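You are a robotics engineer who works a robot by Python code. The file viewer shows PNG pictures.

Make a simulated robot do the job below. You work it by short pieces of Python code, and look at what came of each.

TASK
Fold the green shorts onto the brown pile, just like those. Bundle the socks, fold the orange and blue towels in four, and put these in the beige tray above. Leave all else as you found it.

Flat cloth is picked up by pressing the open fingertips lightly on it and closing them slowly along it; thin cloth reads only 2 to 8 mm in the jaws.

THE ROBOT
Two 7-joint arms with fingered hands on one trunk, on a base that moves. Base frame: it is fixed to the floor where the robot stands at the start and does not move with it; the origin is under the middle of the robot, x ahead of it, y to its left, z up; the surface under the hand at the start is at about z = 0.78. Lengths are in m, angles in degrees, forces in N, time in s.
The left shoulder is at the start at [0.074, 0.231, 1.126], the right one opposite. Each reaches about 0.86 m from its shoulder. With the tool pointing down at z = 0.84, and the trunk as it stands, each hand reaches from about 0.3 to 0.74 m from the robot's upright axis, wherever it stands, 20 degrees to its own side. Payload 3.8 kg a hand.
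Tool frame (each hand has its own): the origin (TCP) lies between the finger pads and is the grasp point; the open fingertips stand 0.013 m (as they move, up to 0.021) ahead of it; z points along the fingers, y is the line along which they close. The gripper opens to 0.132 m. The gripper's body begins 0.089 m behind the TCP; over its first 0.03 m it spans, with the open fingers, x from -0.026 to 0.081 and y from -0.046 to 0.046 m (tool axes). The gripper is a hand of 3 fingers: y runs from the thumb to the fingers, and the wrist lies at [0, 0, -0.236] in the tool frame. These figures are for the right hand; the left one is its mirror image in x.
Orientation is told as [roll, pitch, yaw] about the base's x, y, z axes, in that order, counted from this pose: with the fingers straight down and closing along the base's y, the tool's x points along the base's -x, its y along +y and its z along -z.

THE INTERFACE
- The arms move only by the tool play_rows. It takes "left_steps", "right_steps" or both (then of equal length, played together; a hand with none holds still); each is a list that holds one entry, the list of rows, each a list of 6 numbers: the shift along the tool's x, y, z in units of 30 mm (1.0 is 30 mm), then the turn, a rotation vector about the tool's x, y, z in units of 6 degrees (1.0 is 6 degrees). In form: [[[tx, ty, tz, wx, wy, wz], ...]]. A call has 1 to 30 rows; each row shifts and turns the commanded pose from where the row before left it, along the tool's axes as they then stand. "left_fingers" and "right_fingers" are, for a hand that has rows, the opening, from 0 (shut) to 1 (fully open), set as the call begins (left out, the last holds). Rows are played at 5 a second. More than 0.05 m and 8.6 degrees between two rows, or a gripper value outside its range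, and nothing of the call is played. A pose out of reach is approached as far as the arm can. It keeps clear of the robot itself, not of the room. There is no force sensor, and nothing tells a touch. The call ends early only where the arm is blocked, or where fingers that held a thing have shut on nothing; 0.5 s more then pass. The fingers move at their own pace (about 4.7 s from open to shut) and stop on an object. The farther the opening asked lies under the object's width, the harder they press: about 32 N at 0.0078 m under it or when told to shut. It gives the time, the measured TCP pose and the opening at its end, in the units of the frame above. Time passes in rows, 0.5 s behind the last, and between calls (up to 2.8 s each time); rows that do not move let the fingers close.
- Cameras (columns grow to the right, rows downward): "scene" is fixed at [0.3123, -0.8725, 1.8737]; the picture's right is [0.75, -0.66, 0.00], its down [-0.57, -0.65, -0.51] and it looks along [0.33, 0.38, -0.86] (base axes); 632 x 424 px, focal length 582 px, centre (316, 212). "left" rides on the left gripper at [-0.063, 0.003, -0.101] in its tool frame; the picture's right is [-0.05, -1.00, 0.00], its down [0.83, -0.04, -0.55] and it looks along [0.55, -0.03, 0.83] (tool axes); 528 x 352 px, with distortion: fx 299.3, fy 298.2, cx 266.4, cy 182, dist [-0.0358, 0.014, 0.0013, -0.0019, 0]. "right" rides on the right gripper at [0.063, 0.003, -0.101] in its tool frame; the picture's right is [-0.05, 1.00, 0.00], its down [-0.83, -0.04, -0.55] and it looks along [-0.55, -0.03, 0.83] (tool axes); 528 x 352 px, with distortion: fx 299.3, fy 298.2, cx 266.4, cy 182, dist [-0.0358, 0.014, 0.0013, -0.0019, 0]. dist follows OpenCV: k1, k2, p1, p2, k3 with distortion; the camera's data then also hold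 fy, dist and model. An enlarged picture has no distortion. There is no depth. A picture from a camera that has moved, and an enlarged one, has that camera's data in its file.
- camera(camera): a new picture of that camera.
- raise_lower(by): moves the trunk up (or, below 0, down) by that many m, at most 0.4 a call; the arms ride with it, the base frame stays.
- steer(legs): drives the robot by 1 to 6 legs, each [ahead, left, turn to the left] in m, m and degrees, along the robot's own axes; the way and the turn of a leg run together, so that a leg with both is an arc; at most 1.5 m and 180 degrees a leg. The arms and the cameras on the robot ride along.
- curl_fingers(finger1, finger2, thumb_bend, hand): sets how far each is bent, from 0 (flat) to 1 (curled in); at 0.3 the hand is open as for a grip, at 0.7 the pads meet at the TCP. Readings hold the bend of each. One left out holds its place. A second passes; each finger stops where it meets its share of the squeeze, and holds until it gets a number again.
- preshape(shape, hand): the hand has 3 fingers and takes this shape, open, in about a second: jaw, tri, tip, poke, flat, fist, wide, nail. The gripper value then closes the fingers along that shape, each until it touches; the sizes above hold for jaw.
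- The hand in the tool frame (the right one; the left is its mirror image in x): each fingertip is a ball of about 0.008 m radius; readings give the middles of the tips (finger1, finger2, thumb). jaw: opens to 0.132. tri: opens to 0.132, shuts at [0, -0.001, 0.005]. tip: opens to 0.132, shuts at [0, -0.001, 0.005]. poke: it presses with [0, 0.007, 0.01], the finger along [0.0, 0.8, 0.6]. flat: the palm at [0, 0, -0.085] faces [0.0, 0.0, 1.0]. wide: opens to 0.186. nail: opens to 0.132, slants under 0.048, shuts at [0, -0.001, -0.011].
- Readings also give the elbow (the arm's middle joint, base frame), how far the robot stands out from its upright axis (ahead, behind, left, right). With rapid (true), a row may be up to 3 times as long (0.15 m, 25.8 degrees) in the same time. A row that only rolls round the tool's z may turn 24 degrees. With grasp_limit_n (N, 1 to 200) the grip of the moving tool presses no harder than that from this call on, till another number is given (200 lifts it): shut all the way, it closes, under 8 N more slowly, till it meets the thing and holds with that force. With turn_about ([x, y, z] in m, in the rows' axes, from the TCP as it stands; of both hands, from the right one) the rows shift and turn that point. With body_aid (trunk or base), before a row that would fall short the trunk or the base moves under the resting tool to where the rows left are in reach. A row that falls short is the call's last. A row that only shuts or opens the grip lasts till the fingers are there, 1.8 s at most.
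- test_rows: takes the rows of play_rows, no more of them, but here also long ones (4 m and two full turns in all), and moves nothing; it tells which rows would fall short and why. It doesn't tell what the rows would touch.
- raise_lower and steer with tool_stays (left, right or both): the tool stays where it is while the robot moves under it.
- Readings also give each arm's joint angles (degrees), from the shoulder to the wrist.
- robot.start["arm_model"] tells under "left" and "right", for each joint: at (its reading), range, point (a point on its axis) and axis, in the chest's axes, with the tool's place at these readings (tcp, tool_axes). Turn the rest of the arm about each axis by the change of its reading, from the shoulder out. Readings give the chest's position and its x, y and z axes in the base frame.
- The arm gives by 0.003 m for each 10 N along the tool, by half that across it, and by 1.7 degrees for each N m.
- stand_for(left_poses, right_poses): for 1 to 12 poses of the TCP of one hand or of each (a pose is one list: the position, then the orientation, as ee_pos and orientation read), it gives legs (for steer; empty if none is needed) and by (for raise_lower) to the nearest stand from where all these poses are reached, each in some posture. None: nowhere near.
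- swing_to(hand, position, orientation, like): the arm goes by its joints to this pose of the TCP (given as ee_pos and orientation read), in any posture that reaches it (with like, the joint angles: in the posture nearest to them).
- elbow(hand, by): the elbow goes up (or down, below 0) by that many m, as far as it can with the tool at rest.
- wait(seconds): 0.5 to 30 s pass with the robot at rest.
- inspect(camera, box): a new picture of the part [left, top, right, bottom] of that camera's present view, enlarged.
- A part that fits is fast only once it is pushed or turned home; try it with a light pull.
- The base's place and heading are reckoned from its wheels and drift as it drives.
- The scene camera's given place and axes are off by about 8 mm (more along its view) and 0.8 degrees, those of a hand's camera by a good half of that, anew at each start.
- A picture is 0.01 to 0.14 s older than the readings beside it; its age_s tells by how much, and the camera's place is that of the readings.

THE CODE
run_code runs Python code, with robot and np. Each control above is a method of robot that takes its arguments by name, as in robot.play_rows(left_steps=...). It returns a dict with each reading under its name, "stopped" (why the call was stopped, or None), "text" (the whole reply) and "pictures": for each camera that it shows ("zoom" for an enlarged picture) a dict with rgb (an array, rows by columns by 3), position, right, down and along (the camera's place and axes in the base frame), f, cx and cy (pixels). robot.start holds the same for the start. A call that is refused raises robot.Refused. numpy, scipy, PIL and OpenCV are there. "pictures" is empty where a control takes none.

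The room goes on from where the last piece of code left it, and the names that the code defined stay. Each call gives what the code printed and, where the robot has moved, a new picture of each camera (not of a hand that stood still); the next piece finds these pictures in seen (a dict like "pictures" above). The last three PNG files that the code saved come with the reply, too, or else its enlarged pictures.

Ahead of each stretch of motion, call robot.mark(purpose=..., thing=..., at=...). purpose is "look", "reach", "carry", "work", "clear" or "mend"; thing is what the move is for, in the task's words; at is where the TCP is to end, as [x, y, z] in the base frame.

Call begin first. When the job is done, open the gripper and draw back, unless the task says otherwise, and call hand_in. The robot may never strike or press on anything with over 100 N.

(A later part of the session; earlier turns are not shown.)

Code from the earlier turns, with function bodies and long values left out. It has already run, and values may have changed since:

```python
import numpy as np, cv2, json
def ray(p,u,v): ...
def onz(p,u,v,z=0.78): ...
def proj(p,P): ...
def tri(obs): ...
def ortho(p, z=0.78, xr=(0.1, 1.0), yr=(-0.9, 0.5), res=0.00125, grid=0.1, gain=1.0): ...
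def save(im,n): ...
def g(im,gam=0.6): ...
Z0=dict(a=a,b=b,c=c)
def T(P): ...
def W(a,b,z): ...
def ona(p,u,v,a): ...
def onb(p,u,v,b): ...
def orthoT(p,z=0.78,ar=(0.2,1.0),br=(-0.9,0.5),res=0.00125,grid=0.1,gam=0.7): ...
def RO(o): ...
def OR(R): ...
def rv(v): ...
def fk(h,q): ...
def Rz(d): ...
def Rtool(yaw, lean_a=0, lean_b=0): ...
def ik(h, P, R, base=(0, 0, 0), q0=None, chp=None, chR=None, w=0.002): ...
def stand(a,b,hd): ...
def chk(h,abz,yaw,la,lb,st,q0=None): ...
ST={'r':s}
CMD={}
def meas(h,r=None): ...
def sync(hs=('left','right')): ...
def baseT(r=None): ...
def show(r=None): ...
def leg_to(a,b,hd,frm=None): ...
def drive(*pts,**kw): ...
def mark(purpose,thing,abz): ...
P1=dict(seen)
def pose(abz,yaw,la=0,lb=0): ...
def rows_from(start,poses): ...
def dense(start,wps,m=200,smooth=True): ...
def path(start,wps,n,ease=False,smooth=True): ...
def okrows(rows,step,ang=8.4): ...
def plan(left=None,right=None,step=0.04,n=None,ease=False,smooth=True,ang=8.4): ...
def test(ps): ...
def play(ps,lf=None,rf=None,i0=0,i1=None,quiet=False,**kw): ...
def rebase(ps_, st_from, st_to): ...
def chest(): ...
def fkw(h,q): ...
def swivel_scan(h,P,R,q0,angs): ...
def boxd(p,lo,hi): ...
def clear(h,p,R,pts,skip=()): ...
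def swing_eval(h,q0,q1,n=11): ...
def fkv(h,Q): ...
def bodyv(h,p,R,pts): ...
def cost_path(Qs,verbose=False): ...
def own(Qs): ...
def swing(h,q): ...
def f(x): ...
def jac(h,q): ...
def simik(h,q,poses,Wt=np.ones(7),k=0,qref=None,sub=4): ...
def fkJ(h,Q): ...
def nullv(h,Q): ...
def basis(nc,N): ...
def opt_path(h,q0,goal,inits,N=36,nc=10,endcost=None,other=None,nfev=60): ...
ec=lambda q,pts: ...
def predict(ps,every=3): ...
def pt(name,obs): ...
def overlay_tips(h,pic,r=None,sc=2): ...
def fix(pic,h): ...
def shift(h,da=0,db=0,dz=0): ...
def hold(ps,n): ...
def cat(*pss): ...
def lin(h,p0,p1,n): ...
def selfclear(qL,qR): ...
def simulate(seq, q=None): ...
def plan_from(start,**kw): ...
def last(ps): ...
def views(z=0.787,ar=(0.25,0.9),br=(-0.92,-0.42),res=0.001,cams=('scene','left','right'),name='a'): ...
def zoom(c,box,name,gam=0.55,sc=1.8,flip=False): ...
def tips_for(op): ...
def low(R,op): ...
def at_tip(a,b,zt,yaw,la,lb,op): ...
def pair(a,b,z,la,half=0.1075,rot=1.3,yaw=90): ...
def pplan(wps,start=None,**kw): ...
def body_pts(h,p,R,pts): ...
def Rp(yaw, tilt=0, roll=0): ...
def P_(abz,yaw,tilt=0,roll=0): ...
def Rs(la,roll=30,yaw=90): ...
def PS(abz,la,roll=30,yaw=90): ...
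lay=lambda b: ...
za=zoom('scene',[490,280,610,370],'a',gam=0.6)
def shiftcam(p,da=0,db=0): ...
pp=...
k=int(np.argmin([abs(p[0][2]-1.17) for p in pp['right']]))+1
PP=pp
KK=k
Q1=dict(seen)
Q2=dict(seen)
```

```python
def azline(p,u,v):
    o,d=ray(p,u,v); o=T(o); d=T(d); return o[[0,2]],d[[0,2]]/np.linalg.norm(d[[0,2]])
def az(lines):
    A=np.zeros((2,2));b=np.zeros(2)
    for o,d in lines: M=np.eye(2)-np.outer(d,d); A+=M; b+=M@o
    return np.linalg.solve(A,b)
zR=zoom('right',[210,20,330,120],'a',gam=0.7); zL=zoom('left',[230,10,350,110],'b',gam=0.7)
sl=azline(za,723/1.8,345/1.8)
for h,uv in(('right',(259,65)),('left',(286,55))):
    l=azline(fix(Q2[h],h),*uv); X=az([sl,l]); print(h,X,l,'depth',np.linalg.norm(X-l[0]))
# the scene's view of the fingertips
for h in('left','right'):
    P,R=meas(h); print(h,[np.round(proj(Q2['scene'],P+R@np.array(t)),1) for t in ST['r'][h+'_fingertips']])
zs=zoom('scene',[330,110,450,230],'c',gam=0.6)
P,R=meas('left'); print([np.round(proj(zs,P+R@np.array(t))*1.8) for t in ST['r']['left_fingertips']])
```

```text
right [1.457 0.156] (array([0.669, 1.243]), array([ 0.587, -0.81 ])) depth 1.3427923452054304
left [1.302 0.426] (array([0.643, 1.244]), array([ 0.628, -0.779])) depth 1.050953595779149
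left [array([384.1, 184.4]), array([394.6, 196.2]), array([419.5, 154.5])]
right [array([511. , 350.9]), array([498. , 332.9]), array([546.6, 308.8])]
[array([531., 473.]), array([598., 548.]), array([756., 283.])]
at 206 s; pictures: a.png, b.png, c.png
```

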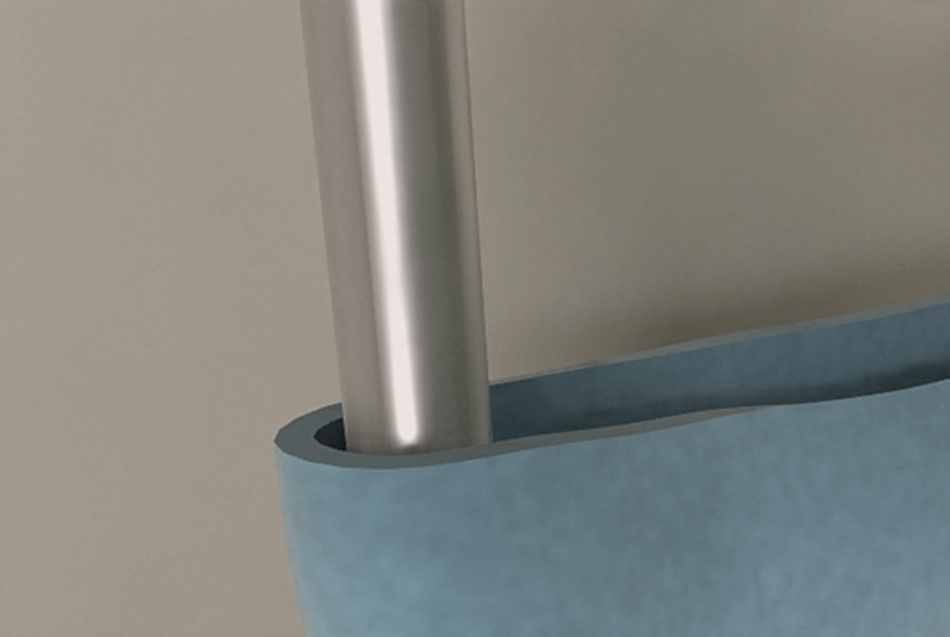

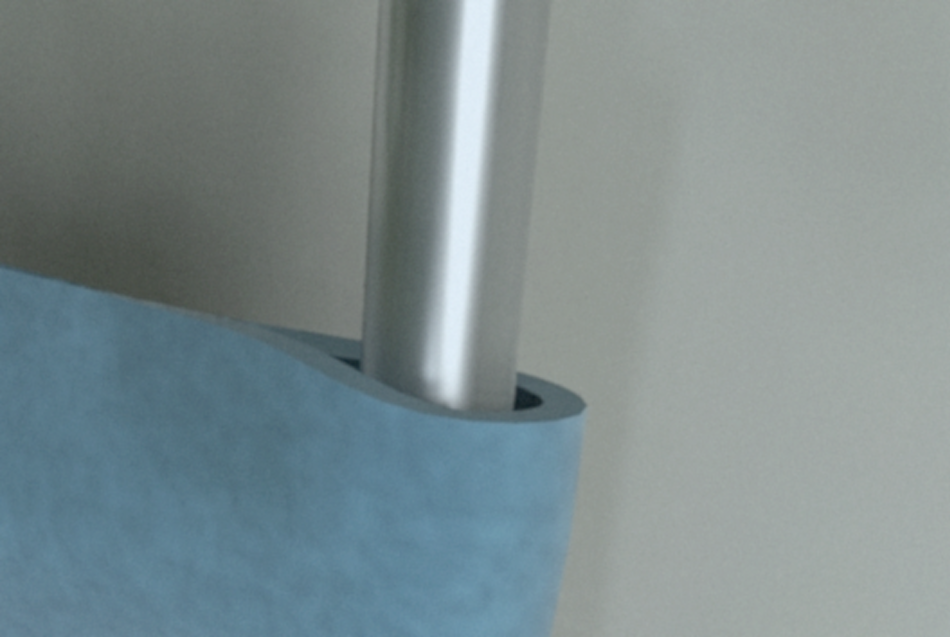

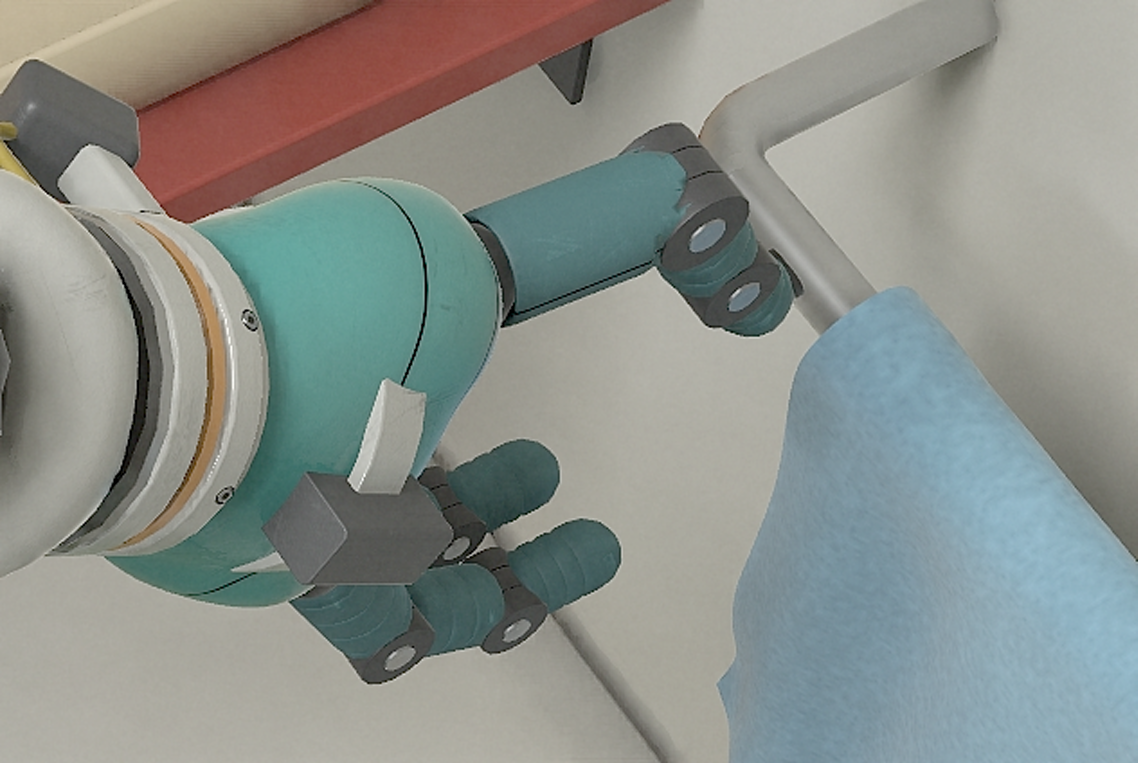

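```python
Q2=dict(seen)
for h,zz,uv in(('right',zR,(410/1.8,350/1.8)),('left',zL,(445/1.8,300/1.8))):
    l=azline(fix(zz,h),*uv); X=az([sl,l]); print(h,X,l,'depth',np.linalg.norm(X-l[0]))
    for nm,uv2 in(('e1',(333,350) if h=='right' else (366,300)),('e2',(485,350) if h=='right' else (523,300))):
        l2_=azline(fix(zz,h),uv2[0]/1.8,uv2[1]/1.8); print('  edge dist',float(np.cross(l2_[1],X-l2_[0])))
    uv3=(400,462) if h=='right' else (450,417)
    print('  towel edge',T(ona(fix(zz,h),uv3[0]/1.8,uv3[1]/1.8,X[0]-0.01)))
```

```text
right [0.865 1.189] (array([0.704, 1.306]), array([ 0.81 , -0.586])) depth 0.19872719479282278
  edge dist -0.007918282763371212
  edge dist 0.007733861830634875
  towel edge [ 0.855 -0.733  1.199]
left [0.859 1.199] (array([0.705, 1.304]), array([ 0.828, -0.561])) depth 0.18659496489476277
  edge dist 0.007425931398831798
  edge dist -0.007291398826917095
  towel edge [ 0.849 -0.464  1.207]
at 206 s; pictures: none, as the robot has not moved
```

```python
zt_=np.array([np.sin(np.radians(52)),0,-np.cos(np.radians(52))])
tl=np.array([0.861,-0.487,1.199])-0.005*zt_; tr=np.array([0.864,-0.712,1.192])-0.005*zt_
pp=plan(left=[PS(tuple(tl),52,0)],right=[PS(tuple(tr),52,0)],step=0.02,ease=True)
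simulate([('rows',pp)]); test(pp)
r=play(pp)
zR=zoom('right',[140,40,420,240],'a',gam=0.6); zL=zoom('left',[130,40,410,240],'b',gam=0.6)
```

```text
rows left 6 q [138.  45. -90.  54. -99.  63.  44.] err 0.000 lim [ 26.  68.  57.  52.  64.  45. 120.] {'shelf': 0.127, 'rail': -0.013, 'wall': 0.06, 'table': 0.314} elb [ 0.432 -0.324  1.27 ]
rows right 6 q [ 135.   42.  -84.   53. -105.   66.   45.] err 0.000 lim [ 30.  65.  63.  51.  59.  41. 119.] {'shelf': 0.364, 'rail': -0.013, 'wall': 0.057, 'table': 0.313} elb [ 0.443 -0.882  1.256]
   self (0.121, [0.124, 0.12]) hand dist max 0.238
6 rows: every row is in reach
left fingertips at the last pose, as now bent (base frame): [[0.735, -0.627, 1.172], [0.73, -0.651, 1.172], [0.772, -0.647, 1.226]]
right fingertips at the last pose, as now bent (base frame): [[0.689, -0.872, 1.166], [0.694, -0.849, 1.166], [0.731, -0.868, 1.22]]
t 207.4 stopped None base [ 0.075 -0.611  0.1  ] chest [-0.0129, -0.6199, 1.1041]
  left tcp [0.8573, -0.488, 1.2022] dev mm [0.2, -1.0, 0.1] ang 0.2 z [0.79, -0.0, -0.62] y [-0.62, 0.0, -0.79] open 0.049 bend [0.55, 0.55, 0.55] 
     tips [[-0.0119, 0.0335, 0.006], [0.011, 0.0321, 0.0066], [-0.0005, -0.0336, 0.0043]] q [137.5, 44.6, -89.1, 53.8, -99.5, 63.3, 43.9] elb [ 0.433 -0.326  1.268]
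  right tcp [0.859, -0.7131, 1.1948] dev mm [-1.0, -1.1, -0.3] ang 0.3 z [0.79, 0.0, -0.61] y [-0.61, 0.0, -0.79] open 0.05 bend [0.55, 0.55, 0.55] 
     tips [[0.0118, 0.0329, 0.0052], [-0.0124, 0.0319, 0.005], [-0.0002, -0.034, 0.0043]] q [134.5, 42.5, -82.9, 53.5, -105.5, 65.8, 45.7] elb [ 0.443 -0.886  1.255]
at 207 s; pictures: scene, right, left, a.png, b.png
```

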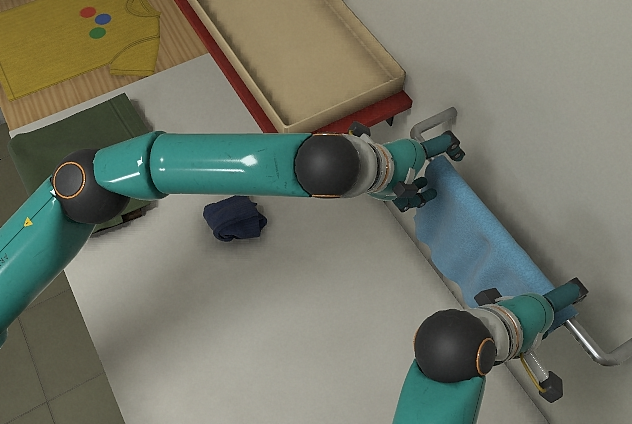

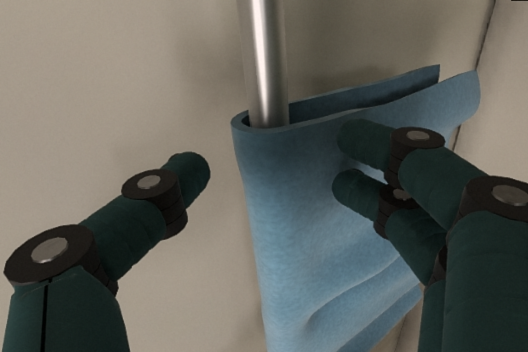

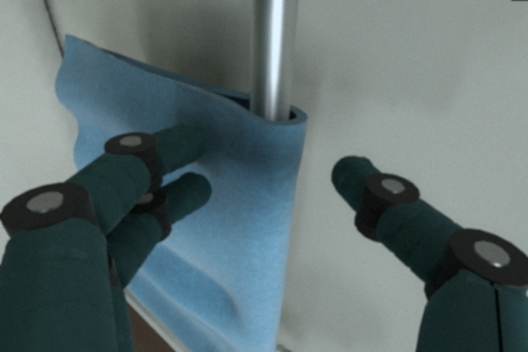

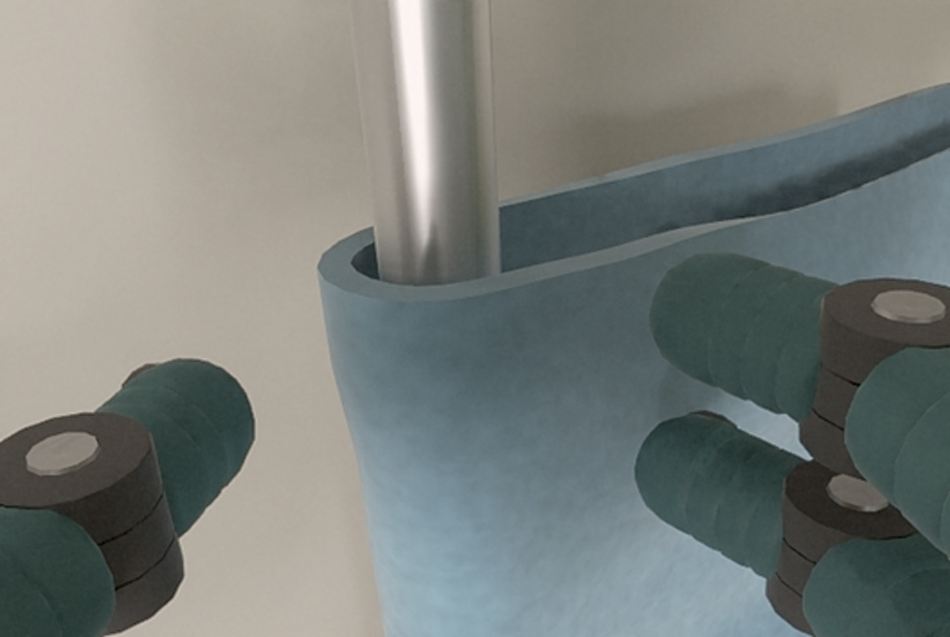

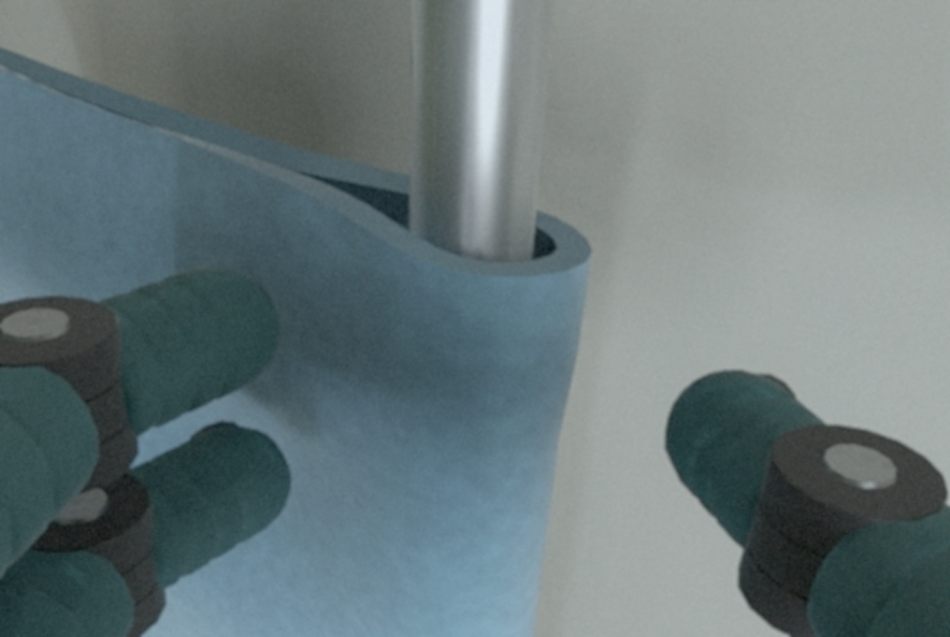

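```python
mark('work','blue towel',(0.85,-0.712,1.205))
r=play(hold({'left':[CMD['left']],'right':[CMD['right']]},6),lf=0,rf=0,grasp_limit_n=8)
zR=zoom('right',[140,40,420,240],'a',gam=0.6); zL=zoom('left',[130,40,410,240],'b',gam=0.6)
```

```text
t 211.1 stopped None base [ 0.075 -0.611  0.1  ] chest [-0.0144, -0.6198, 1.1042]
  left tcp [0.8535, -0.4878, 1.2045] dev mm [-3.6, -0.8, 2.4] ang 0.2 z [0.79, -0.0, -0.62] y [-0.62, -0.0, -0.79] open 0.0032 bend [0.68, 0.69, 0.7] 
     tips [[-0.0121, 0.0118, 0.0051], [0.0119, 0.0104, 0.0049], [0.0003, -0.0079, 0.0051]] q [137.6, 44.9, -89.1, 54.4, -99.5, 63.5, 44.1] elb [ 0.432 -0.325  1.269]
  right tcp [0.8556, -0.7123, 1.1979] dev mm [-4.4, -0.3, 2.8] ang 0.4 z [0.79, 0.01, -0.61] y [-0.61, 0.0, -0.79] open 0.0021 bend [0.69, 0.69, 0.69] 
     tips [[0.0122, 0.0092, 0.0063], [-0.0122, 0.0097, 0.0049], [-0.0002, -0.0073, 0.0037]] q [134.7, 42.8, -82.9, 54.0, -105.4, 66.0, 45.9] elb [ 0.442 -0.887  1.256]
at 211 s; pictures: scene, right, left, a.png, b.png
```

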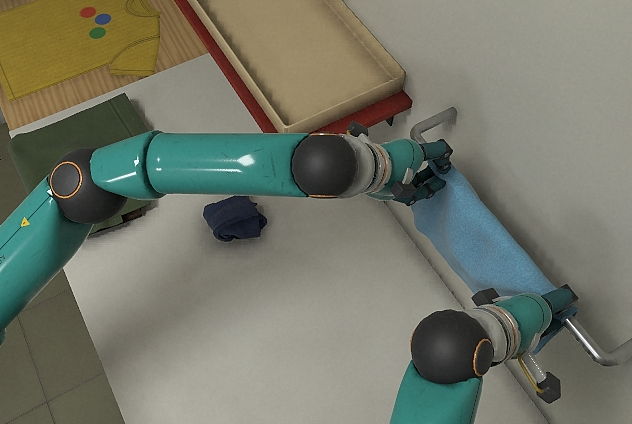

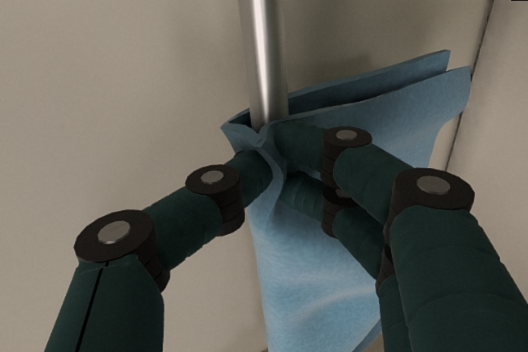

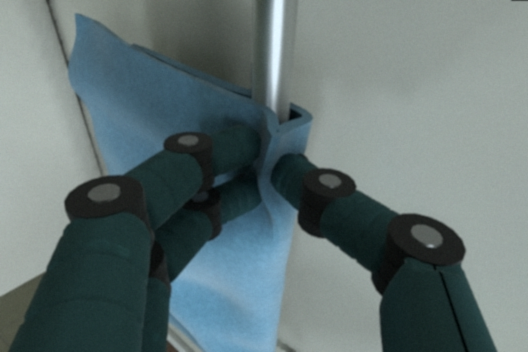

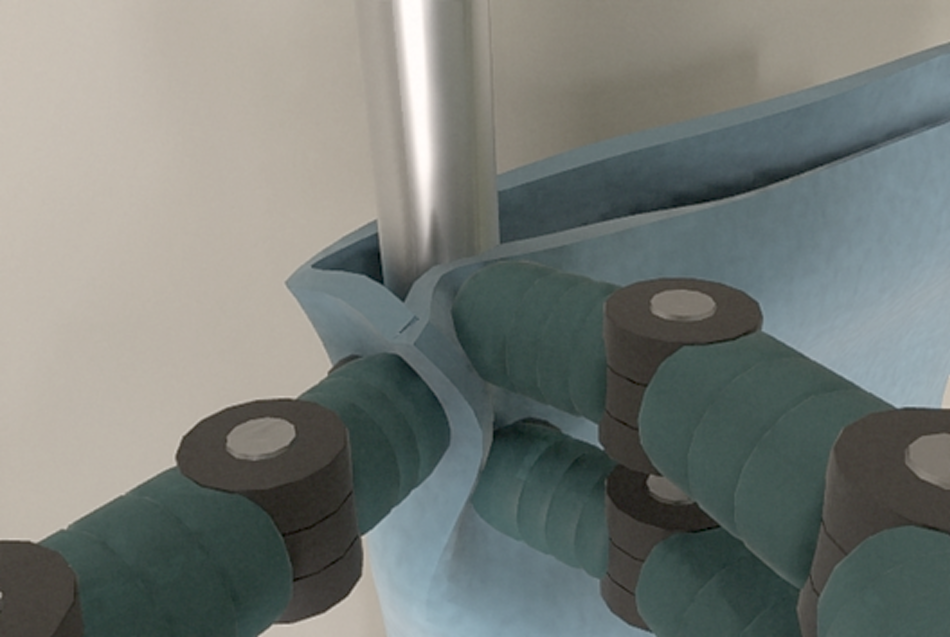

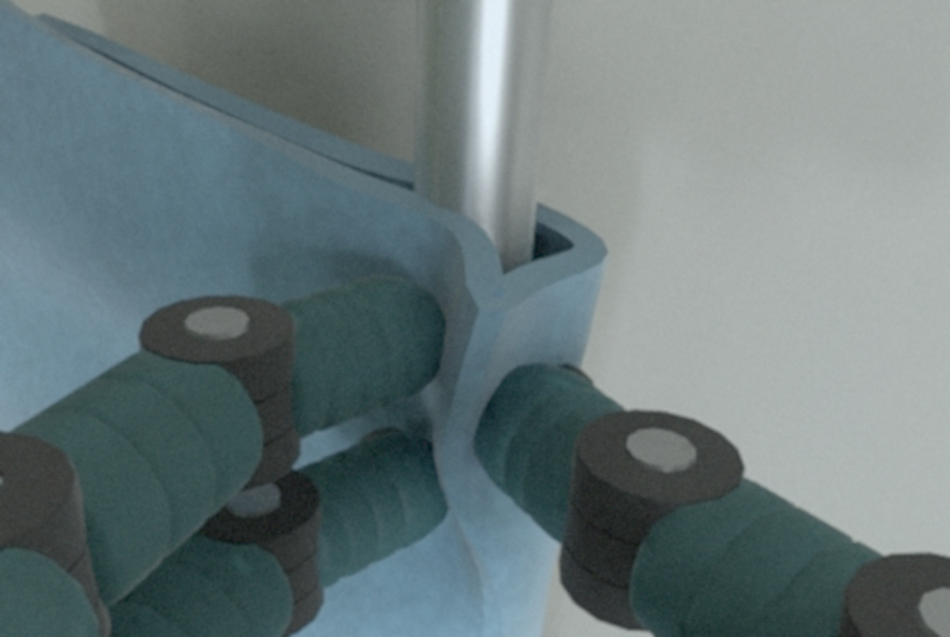

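```python
mark('carry','blue towel',(0.42,-0.71,0.81))
pp=plan(left=[PS((0.84,-0.487,1.222),52,0),PS((0.80,-0.486,1.31),58,0),PS((0.70,-0.486,1.36),58,0)],right=[PS((0.842,-0.712,1.216),52,0),PS((0.801,-0.713,1.306),58,0),PS((0.70,-0.713,1.356),58,0)],step=0.018,ease=True)
simulate([('rows',pp)]); test(pp)
r=play(pp,i1=7,lf=0,rf=0,grasp_limit_n=22)
PP=pp
```

```text
rows left 18 q [156.  59. -86.  79. -98.  80.  54.] err 0.000 lim [ 14.  68.  58.  53.  63.  35. 118.] {'shelf': 0.131, 'rail': -0.013, 'wall': 0.065, 'table': 0.315} elb [ 0.35  -0.265  1.349]
rows right 18 q [ 152.   56.  -79.   79. -103.   84.   56.] err 0.000 lim [ 18.  65.  64.  51.  58.  31. 116.] {'shelf': 0.365, 'rail': -0.013, 'wall': 0.062, 'table': 0.313} elb [ 0.369 -0.942  1.339]
   self (0.121, [0.124, 0.12]) hand dist max 0.227
18 rows: every row is in reach
left fingertips at the last pose, as now bent (base frame): [[0.594, -0.599, 1.347], [0.592, -0.623, 1.348], [0.602, -0.613, 1.365]]
right fingertips at the last pose, as now bent (base frame): [[0.548, -0.846, 1.345], [0.551, -0.822, 1.345], [0.557, -0.835, 1.361]]
t 213.0 stopped None base [ 0.075 -0.611  0.1  ] chest [-0.013, -0.6202, 1.1045]
  left tcp [0.817, -0.4869, 1.2781] dev mm [0.0, -0.5, -0.1] ang 0.1 z [0.82, 0.0, -0.57] y [-0.57, 0.0, -0.82] open 0.0018 bend [0.69, 0.69, 0.7] 
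     tips [[-0.0118, 0.0098, 0.0045], [0.0128, 0.0098, 0.0059], [0.0003, -0.0079, 0.0051]] q [145.2, 49.2, -89.8, 60.7, -99.1, 67.4, 46.5] elb [ 0.406 -0.309  1.307]
  right tcp [0.8174, -0.7138, 1.2725] dev mm [-1.4, -1.2, 0.1] ang 0.2 z [0.82, 0.0, -0.57] y [-0.57, 0.0, -0.82] open 0.0014 bend [0.7, 0.7, 0.7] 
     tips [[0.0114, 0.0077, 0.005], [-0.012, 0.008, 0.0054], [-0.0002, -0.0073, 0.0037]] q [141.2, 47.0, -81.4, 60.5, -105.9, 71.6, 47.9] elb [ 0.421 -0.902  1.291]
at 213 s; pictures: scene, right, left
```

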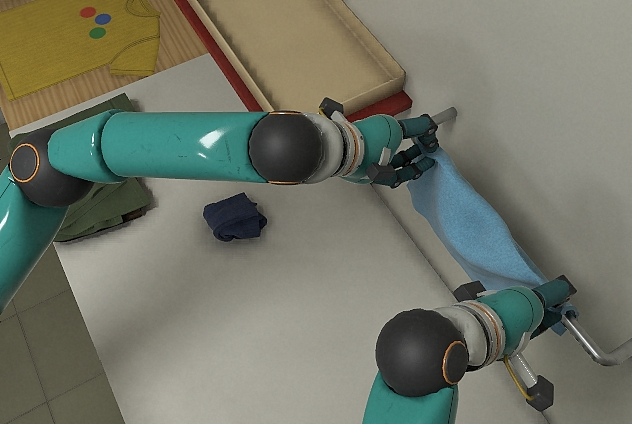

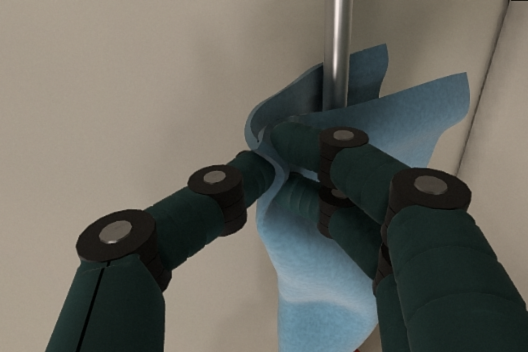

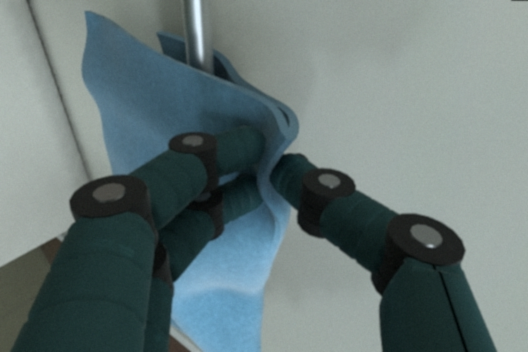

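```python
pp=plan(left=[PS((0.79,-0.484,1.335),58,0),PS((0.68,-0.482,1.36),56,0)],right=[PS((0.79,-0.715,1.331),58,0),PS((0.68,-0.717,1.357),56,0)],step=0.022,ease=True)
simulate([('rows',pp)])
r=play(pp)
```

```text
rows left 10 q [159.  61. -87.  82. -95.  82.  55.] err 0.000 lim [ 11.  72.  58.  57.  65.  33. 117.] {'shelf': 0.188, 'rail': 0.072, 'wall': 0.103, 'table': 0.317} elb [ 0.341 -0.258  1.355]
rows right 10 q [ 153.   57.  -78.   81. -100.   88.   57.] err 0.000 lim [ 17.  69.  66.  56.  58.  27. 115.] {'shelf': 0.392, 'rail': 0.066, 'wall': 0.101, 'table': 0.316} elb [ 0.365 -0.949  1.342]
   self (0.123, [0.127, 0.124]) hand dist max 0.235
t 217.9 stopped None base [ 0.075 -0.611  0.1  ] chest [-0.0129, -0.6201, 1.1042]
  left tcp [0.6799, -0.4824, 1.3607] dev mm [-0.1, -0.4, 0.7] ang 0.0 z [0.83, -0.0, -0.56] y [-0.56, 0.0, -0.83] open 0.0018 bend [0.69, 0.69, 0.7] 
     tips [[-0.0118, 0.0098, 0.0045], [0.0128, 0.0098, 0.0059], [0.0003, -0.0079, 0.0051]] q [153.8, 59.9, -78.3, 81.4, -99.1, 86.8, 54.2] elb [ 0.356 -0.259  1.341]
  right tcp [0.6789, -0.7182, 1.3566] dev mm [-1.1, -1.2, -0.4] ang 0.2 z [0.83, 0.0, -0.56] y [-0.56, 0.0, -0.83] open 0.0014 bend [0.7, 0.7, 0.7] 
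     tips [[0.0114, 0.0077, 0.005], [-0.012, 0.008, 0.0054], [-0.0002, -0.0073, 0.0037]] q [154.2, 58.0, -78.9, 81.6, -99.5, 87.0, 57.0] elb [ 0.362 -0.951  1.344]
at 218 s; pictures: scene, right, left
```

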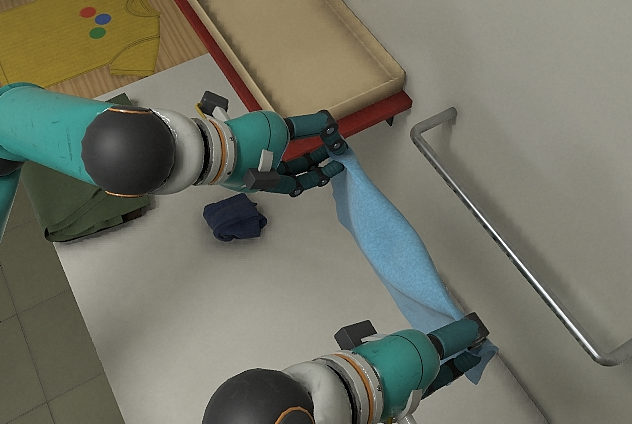

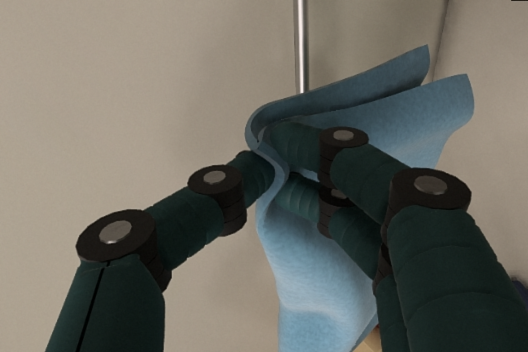

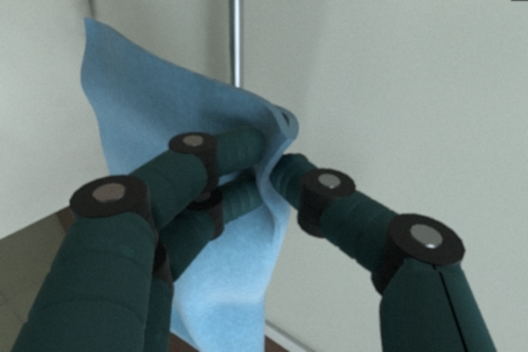

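```python
r=drive((-0.17,-0.31,0))
def pr2(a,b,z,la,half=0.1175,dz=0.002,rot=0): 
    w=pair(a,b,z,la,half=half,rot=rot); return [(w[0][0]+np.array([0,0,dz]),w[0][1]),(w[1][0]-np.array([0,0,dz]),w[1][1])]
d1=pplan([pr2(0.49,-0.39,1.15,50),pr2(0.53,-0.43,1.01,46),pr2(0.48,-0.43,0.955,46),pr2(0.395,-0.43,0.878,46),pr2(0.312,-0.43,0.814,45)],step=0.035,ease=True)
simulate([('rows',d1)]); test(d1)
```

```text
[[-0.24448772778147704, 0.3011755478800041, -0.09999999999999964]]
t 223.7 stopped None base [-0.177 -0.323 -0.2  ] chest [-0.2023, -0.2886, 1.1042]
  left tcp [0.4315, -0.1968, 1.3596] dev mm [0.0, 0.0, 0.0] ang 0.0 z [0.83, -0.0, -0.56] y [-0.56, 0.0, -0.83] open 0.0018 bend [0.69, 0.69, 0.7] 
     tips [[-0.0118, 0.0098, 0.0045], [0.0128, 0.0098, 0.0059], [0.0003, -0.0079, 0.0051]] q [153.8, 60.0, -78.3, 81.5, -99.1, 86.8, 54.2] elb [0.108 0.03  1.341]
  right tcp [0.4288, -0.4322, 1.3559] dev mm [0.0, 0.0, 0.0] ang 0.0 z [0.83, -0.0, -0.56] y [-0.56, 0.01, -0.83] open 0.0014 bend [0.7, 0.7, 0.7] 
     tips [[0.0114, 0.0077, 0.005], [-0.012, 0.008, 0.0054], [-0.0002, -0.0073, 0.0037]] q [154.2, 58.0, -78.9, 81.6, -99.5, 87.1, 56.9] elb [ 0.109 -0.662  1.344]
rows left 27 q [ 112.   35. -102.  122. -144.   88.  123.] err 0.000 lim [17. 58. 45. 22. 20. 27. 49.] {'shelf': 0.157, 'rail': 0.32, 'wall': 0.387, 'table': 0.023} elb [ 0.225 -0.055  1.112]
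rows right 27 q [  95.   78.  -99.  139. -162.   71.  106.] err 0.000 lim [17. 68. 48.  5.  2. 29. 66.] {'shelf': 0.273, 'rail': 0.309, 'wall': 0.387, 'table': 0.019} elb [ 0.104 -0.811  1.115]
   self (0.131, [0.111, 0.142]) hand dist max 0.235
27 rows: every row is in reach
left fingertips at the last pose, as now bent (base frame): [[0.245, -0.353, 0.806], [0.242, -0.377, 0.806], [0.254, -0.367, 0.819]]
right fingertips at the last pose, as now bent (base frame): [[0.198, -0.608, 0.804], [0.202, -0.584, 0.804], [0.21, -0.598, 0.817]]
at 224 s; pictures: scene, right, left
```

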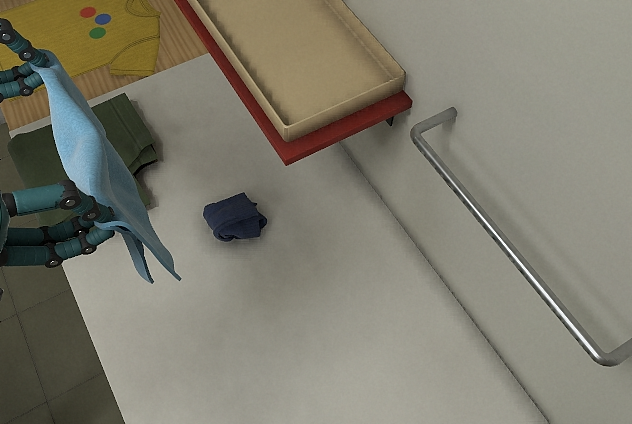

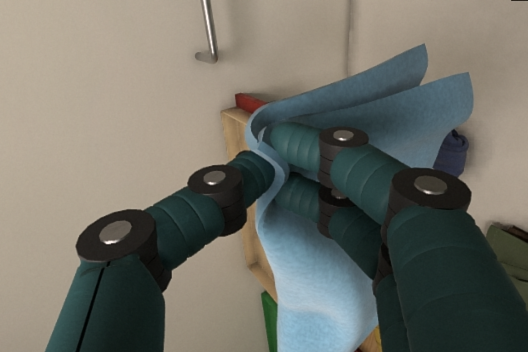

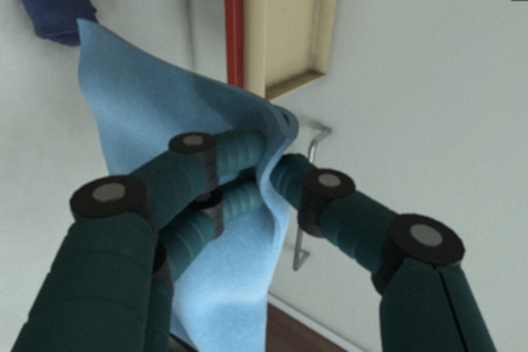

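```python
zt=zoom('right',[190,80,330,352],'a',gam=0.6); Z0['tray']=zt
print('tray rim back right',T(onz(fix(seen['right'],'right'),221,111,1.165)),'back left',T(onz(fix(seen['right'],'right'),247,268,1.165)))
d1=pplan([pr2(0.49,-0.39,1.15,50),pr2(0.53,-0.425,1.01,46),pr2(0.48,-0.425,0.955,45),pr2(0.395,-0.425,0.878,43),pr2(0.315,-0.425,0.814,40)],step=0.032,ease=True)
simulate([('rows',d1)])
mark('carry','blue towel',(0.315,-0.54,0.812))
r=play(d1)
zs=zoom('scene',[70,220,330,424],'b',gam=0.6)
```

```text
tray rim back right [ 0.903 -0.28   1.165] back left [0.883 0.191 1.165]
rows left 30 q [ 112.   37. -100.  120. -138.   84.  119.] err 0.000 lim [17. 60. 47. 24. 26. 29. 53.] {'shelf': 0.156, 'rail': 0.322, 'wall': 0.387, 'table': 0.023} elb [ 0.224 -0.042  1.12 ]
rows right 30 q [  98.   77.  -99.  136. -152.   68.  103.] err 0.000 lim [17. 69. 48.  8. 12. 29. 69.] {'shelf': 0.27, 'rail': 0.309, 'wall': 0.387, 'table': 0.019} elb [ 0.11  -0.805  1.126]
   self (0.131, [0.12, 0.142]) hand dist max 0.235
t 233.7 stopped None base [-0.177 -0.323 -0.2  ] chest [-0.2031, -0.2876, 1.1046]
  left tcp [0.3137, -0.307, 0.8161] dev mm [-1.3, 0.5, 0.1] ang 0.3 z [0.64, -0.0, -0.76] y [-0.76, 0.0, -0.64] open 0.0018 bend [0.69, 0.69, 0.71] 
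     tips [[-0.0118, 0.0098, 0.0045], [0.0118, 0.0101, 0.007], [0.0, -0.0077, 0.0029]] q [111.6, 37.5, -99.3, 120.6, -138.6, 83.6, 118.8] elb [ 0.222 -0.038  1.118]
  right tcp [0.3156, -0.5419, 0.8123] dev mm [0.6, 0.6, 0.3] ang 0.2 z [0.64, -0.0, -0.76] y [-0.76, 0.0, -0.64] open 0.0014 bend [0.7, 0.7, 0.7] 
     tips [[0.0114, 0.0077, 0.005], [-0.012, 0.008, 0.0054], [-0.0008, -0.0065, 0.0032]] q [98.3, 77.2, -98.7, 136.1, -152.4, 67.8, 102.9] elb [ 0.109 -0.804  1.127]
at 234 s; pictures: scene, right, left, a.png, b.png
```

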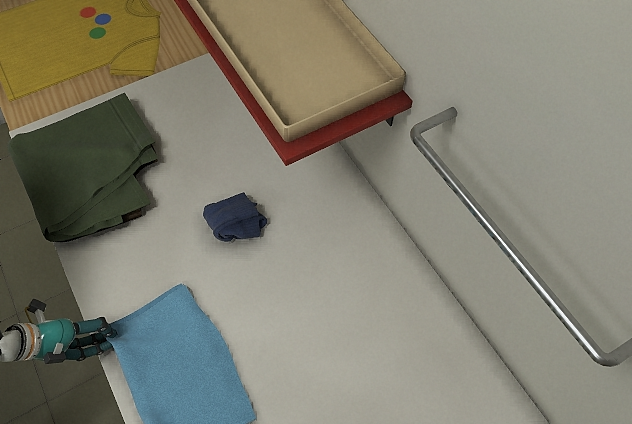

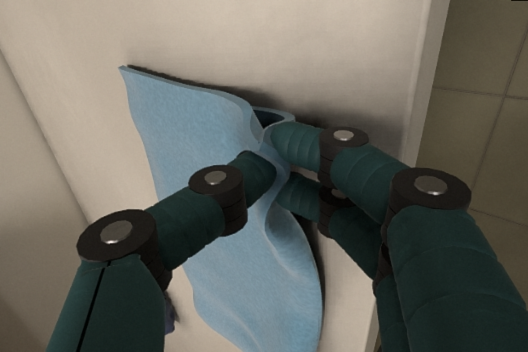

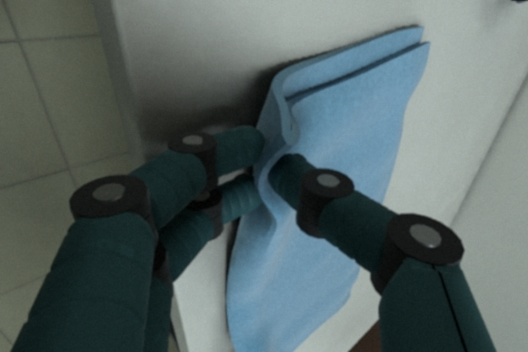

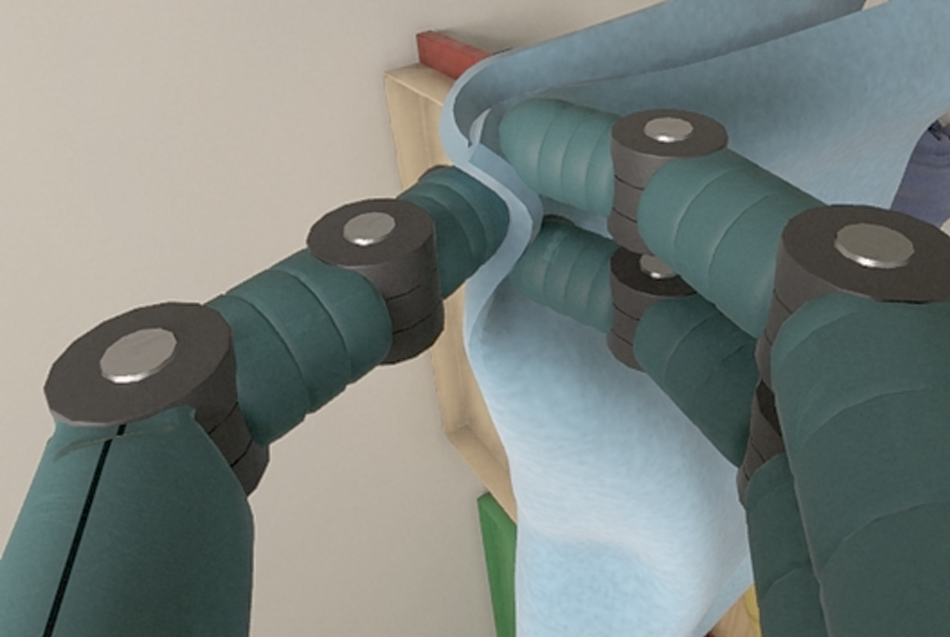

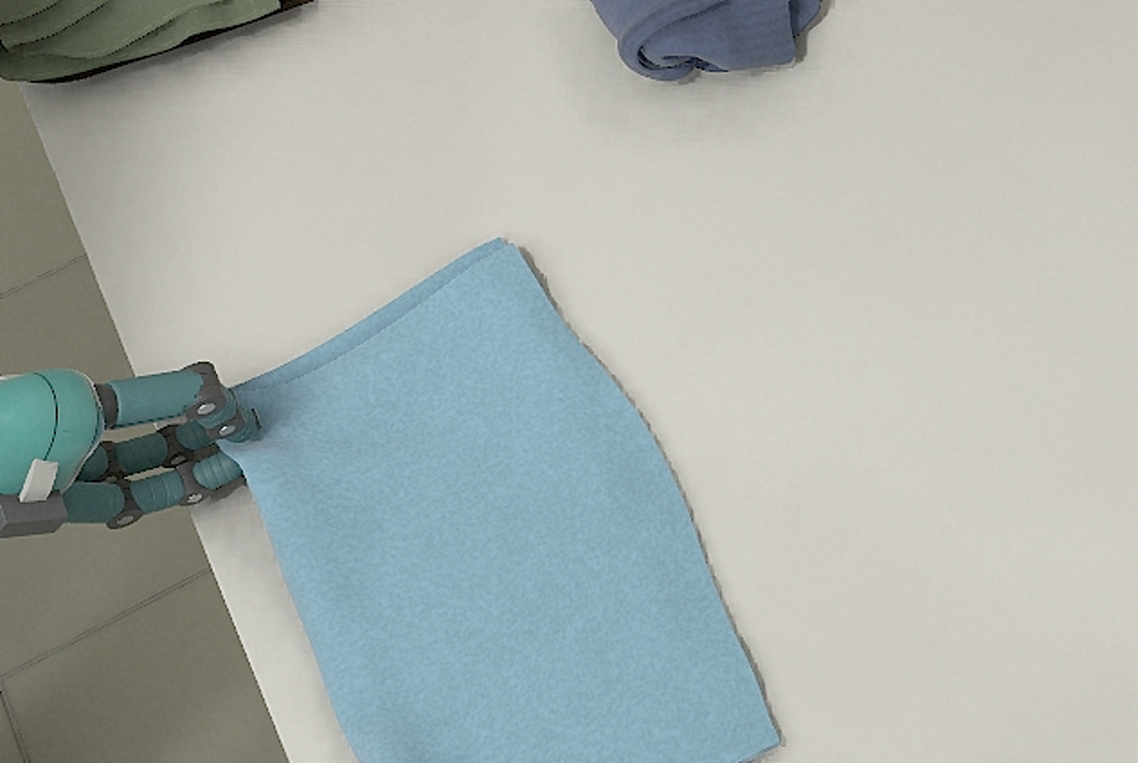

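```python
mark('clear','blue towel',(0.34,-0.54,0.91))
o1_=pplan([pr2(0.314,-0.425,0.819,38)],n=3)
o2_=pplan([pr2(0.29,-0.425,0.835,28),pr2(0.30,-0.42,0.875,14),pr2(0.36,-0.41,0.915,0)],start=last(o1_),step=0.028)
simulate([('rows',o1_),('rows',o2_)])
r=play(cat(o1_,o2_),lf=0.045,rf=0.045)
views(z=0.784,ar=(0.25,0.6),br=(-0.62,-0.22),res=0.0008)
st2=(-0.06,-0.22,-25)
cur={h:rebase([CMD[h]],tuple(baseT()),st2)[0] for h in CMD}
ap=plan_from(cur,left=[P_((0.47,-0.42,0.87),0),P_((0.47,-0.42,0.80),0)],right=[P_((0.325,-0.42,0.87),0),P_((0.325,-0.42,0.80),0)],step=0.03)
simulate([('ride',st2),('rows',ap)])
```

```text
rows left 3 q [ 112.   38.  -98.  120. -135.   83.  117.] err 0.000 lim [58. 61. 48. 24. 27. 32. 54.] {'shelf': 0.417, 'rail': 0.535, 'wall': 0.593, 'table': 0.025} elb [ 0.222 -0.037  1.124]
rows right 3 q [ 100.   78.  -98.  136. -148.   67.  101.] err 0.000 lim [70. 69. 48.  8. 13. 48. 70.] {'shelf': 0.477, 'rail': 0.528, 'wall': 0.593, 'table': 0.021} elb [ 0.108 -0.804  1.135]
   self (0.131, [0.123, 0.182]) hand dist max 0.235
rows left 9 q [118.  41. -82.  83. -80.  86.  67.] err 0.000 lim [52. 62. 51. 23. 35. 29. 57.] {'shelf': 0.288, 'rail': 0.444, 'wall': 0.508, 'table': 0.034} elb [ 0.217 -0.03   1.167]
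rows right 9 q [119.  67. -92.  96. -76.  80.  52.] err 0.000 lim [51. 66. 49.  7. 23. 35. 74.] {'shelf': 0.352, 'rail': 0.432, 'wall': 0.508, 'table': 0.03} elb [ 0.155 -0.741  1.193]
   self (0.131, [0.121, 0.165]) hand dist max 0.235
t 236.8 stopped None base [-0.177 -0.323 -0.2  ] chest [-0.2031, -0.2875, 1.1046]
  left tcp [0.3589, -0.292, 0.9169] dev mm [-1.1, 0.5, -0.1] ang 0.3 z [0.0, -0.0, -1.0] y [-1.0, 0.0, -0.0] open 0.0458 bend [0.56, 0.56, 0.56] 
     tips [[-0.0116, 0.0308, 0.0045], [0.0123, 0.031, 0.0053], [0.0, -0.0326, 0.0038]] q [118.3, 41.8, -82.4, 83.8, -79.5, 85.7, 66.9] elb [ 0.215 -0.028  1.169]
  right tcp [0.3602, -0.5266, 0.9139] dev mm [0.2, 0.9, 0.9] ang 0.3 z [-0.0, 0.0, -1.0] y [-1.0, 0.0, 0.0] open 0.0458 bend [0.56, 0.56, 0.56] 
     tips [[0.0121, 0.0315, 0.0047], [-0.0117, 0.0307, 0.0047], [0.0004, -0.032, 0.0038]] q [118.2, 67.1, -90.9, 95.4, -76.1, 80.5, 51.9] elb [ 0.155 -0.741  1.192]
ride -> {'left': array([ 0.44 , -0.418,  0.917]), 'right': array([ 0.341, -0.631,  0.913])}
rows left 18 q [107.  36. -85.  75. -88.  78.  -4.] err 0.000 lim [ 52.  59.  62.  62.  76.  28. 110.] {'shelf': 0.194, 'rail': 0.298, 'wall': 0.375, 'table': 0.007} elb [ 0.421 -0.131  1.097]
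rows right 18 q [ 118.   41. -100.  106.  -86.   65.  153.] err 0.000 lim [45. 64. 47. 36. 78. 35. 19.] {'shelf': 0.342, 'rail': 0.457, 'wall': 0.534, 'table': 0.007} elb [ 0.176 -0.648  1.16 ]
   self (0.038, [0.122, 0.126]) hand dist max 0.215
at 237 s; pictures: scene, right, left, a.png
```

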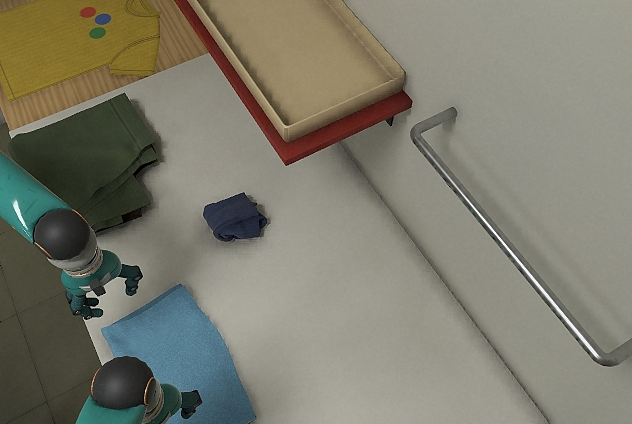

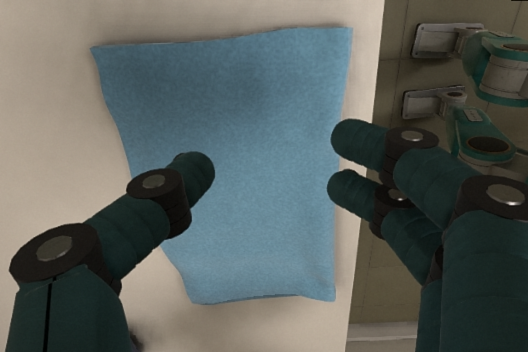

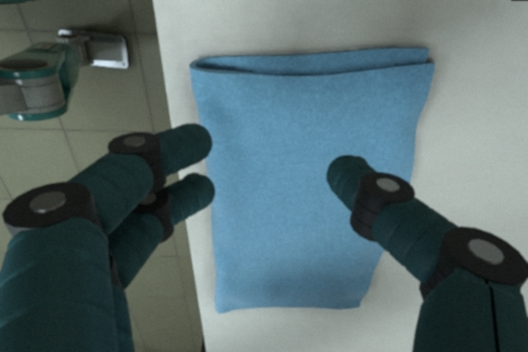

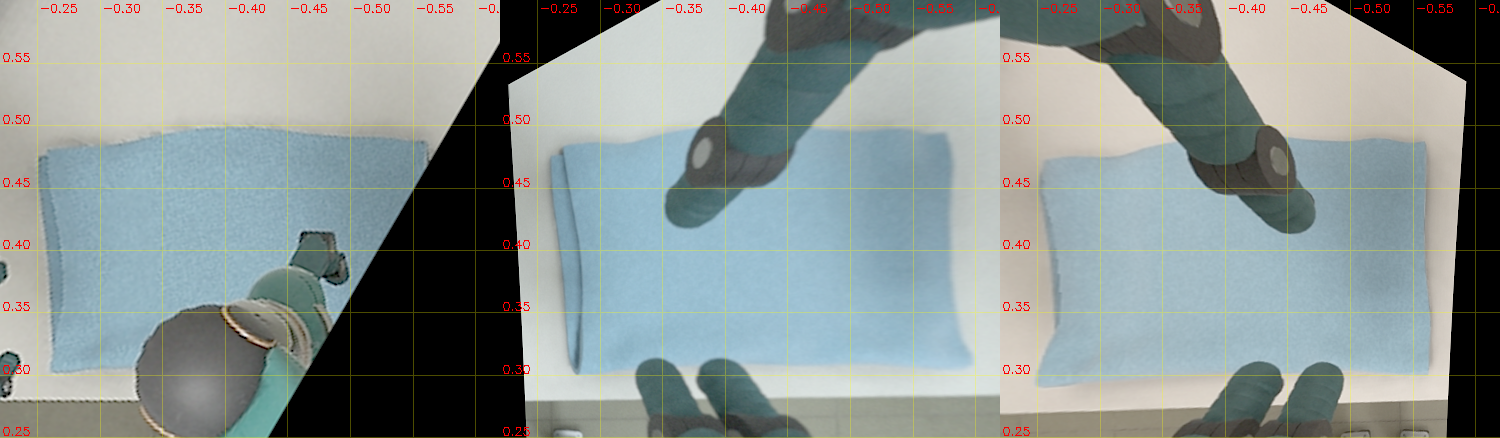

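```python
mark('reach','blue towel',(0.328,-0.415,0.797))
r=drive(st2)
ap=plan(left=[P_((0.473,-0.42,0.875),0)],right=[P_((0.326,-0.414,0.875),0)],step=0.03,ease=False)
simulate([('rows',ap)]); test(ap)
r=play(ap)
views(z=0.784,ar=(0.25,0.6),br=(-0.62,-0.22),res=0.0008)
```

```text
[[0.09233374527088345, 0.12655642163167374, -24.8]]
t 238.9 stopped None base [ -0.061  -0.223 -24.5  ] chest [-0.0744, -0.2221, 1.1046]
  left tcp [0.4392, -0.4149, 0.9169] dev mm [0.0, 0.0, 0.0] ang 0.0 z [0.0, -0.0, -1.0] y [-0.91, 0.42, -0.0] open 0.0458 bend [0.56, 0.56, 0.56] 
     tips [[-0.0116, 0.0308, 0.0045], [0.0123, 0.031, 0.0053], [0.0, -0.0326, 0.0038]] q [118.3, 41.8, -82.4, 83.9, -79.6, 85.7, 67.0] elb [ 0.419 -0.116  1.169]
  right tcp [0.3429, -0.6294, 0.9135] dev mm [0.0, 0.0, 0.0] ang 0.0 z [0.0, 0.0, -1.0] y [-0.91, 0.42, 0.0] open 0.0458 bend [0.56, 0.56, 0.56] 
     tips [[0.0121, 0.0315, 0.0047], [-0.0117, 0.0307, 0.0047], [0.0004, -0.032, 0.0038]] q [118.2, 67.1, -90.9, 95.5, -76.2, 80.5, 51.9] elb [ 0.067 -0.739  1.192]
rows left 8 q [113.  39. -82.  75. -84.  85.  -5.] err 0.000 lim [ 52.  62.  65.  61.  80.  29. 114.] {'shelf': 0.2, 'rail': 0.295, 'wall': 0.372, 'table': 0.082} elb [ 0.42  -0.127  1.136]
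rows right 8 q [125.  44. -95. 107. -78.  72. 152.] err 0.000 lim [45. 67. 52. 37. 86. 36. 20.] {'shelf': 0.339, 'rail': 0.457, 'wall': 0.534, 'table': 0.082} elb [ 0.165 -0.65   1.2  ]
   self (0.039, [0.124, 0.129]) hand dist max 0.213
8 rows: every row is in reach
left fingertips at the last pose, as now bent (base frame): [[0.402, -0.474, 0.87], [0.378, -0.47, 0.87], [0.378, -0.534, 0.871]]
right fingertips at the last pose, as now bent (base frame): [[0.235, -0.435, 0.871], [0.258, -0.44, 0.871], [0.235, -0.499, 0.872]]
t 241.0 stopped None base [ -0.061  -0.223 -24.5  ] chest [-0.0745, -0.2222, 1.1043]
  left tcp [0.4723, -0.4203, 0.875] dev mm [-0.7, -0.3, 0.0] ang 0.3 z [-0.01, 0.0, -1.0] y [0.0, 1.0, -0.0] open 0.0458 bend [0.56, 0.56, 0.56] 
     tips [[-0.0116, 0.0308, 0.0045], [0.0123, 0.031, 0.0053], [0.0, -0.0326, 0.0038]] q [112.7, 38.5, -80.9, 75.1, -84.1, 85.1, -4.8] elb [ 0.42  -0.127  1.134]
  right tcp [0.3253, -0.4138, 0.8755] dev mm [-0.7, 0.2, 0.5] ang 0.3 z [0.0, 0.0, -1.0] y [0.0, 1.0, 0.0] open 0.0458 bend [0.56, 0.56, 0.56] 
     tips [[0.0121, 0.0315, 0.0047], [-0.0117, 0.0307, 0.0047], [0.0004, -0.032, 0.0038]] q [124.7, 44.3, -94.8, 107.7, -78.6, 71.5, 152.1] elb [ 0.165 -0.65   1.2  ]
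at 241 s; pictures: scene, right, left, a.png
```

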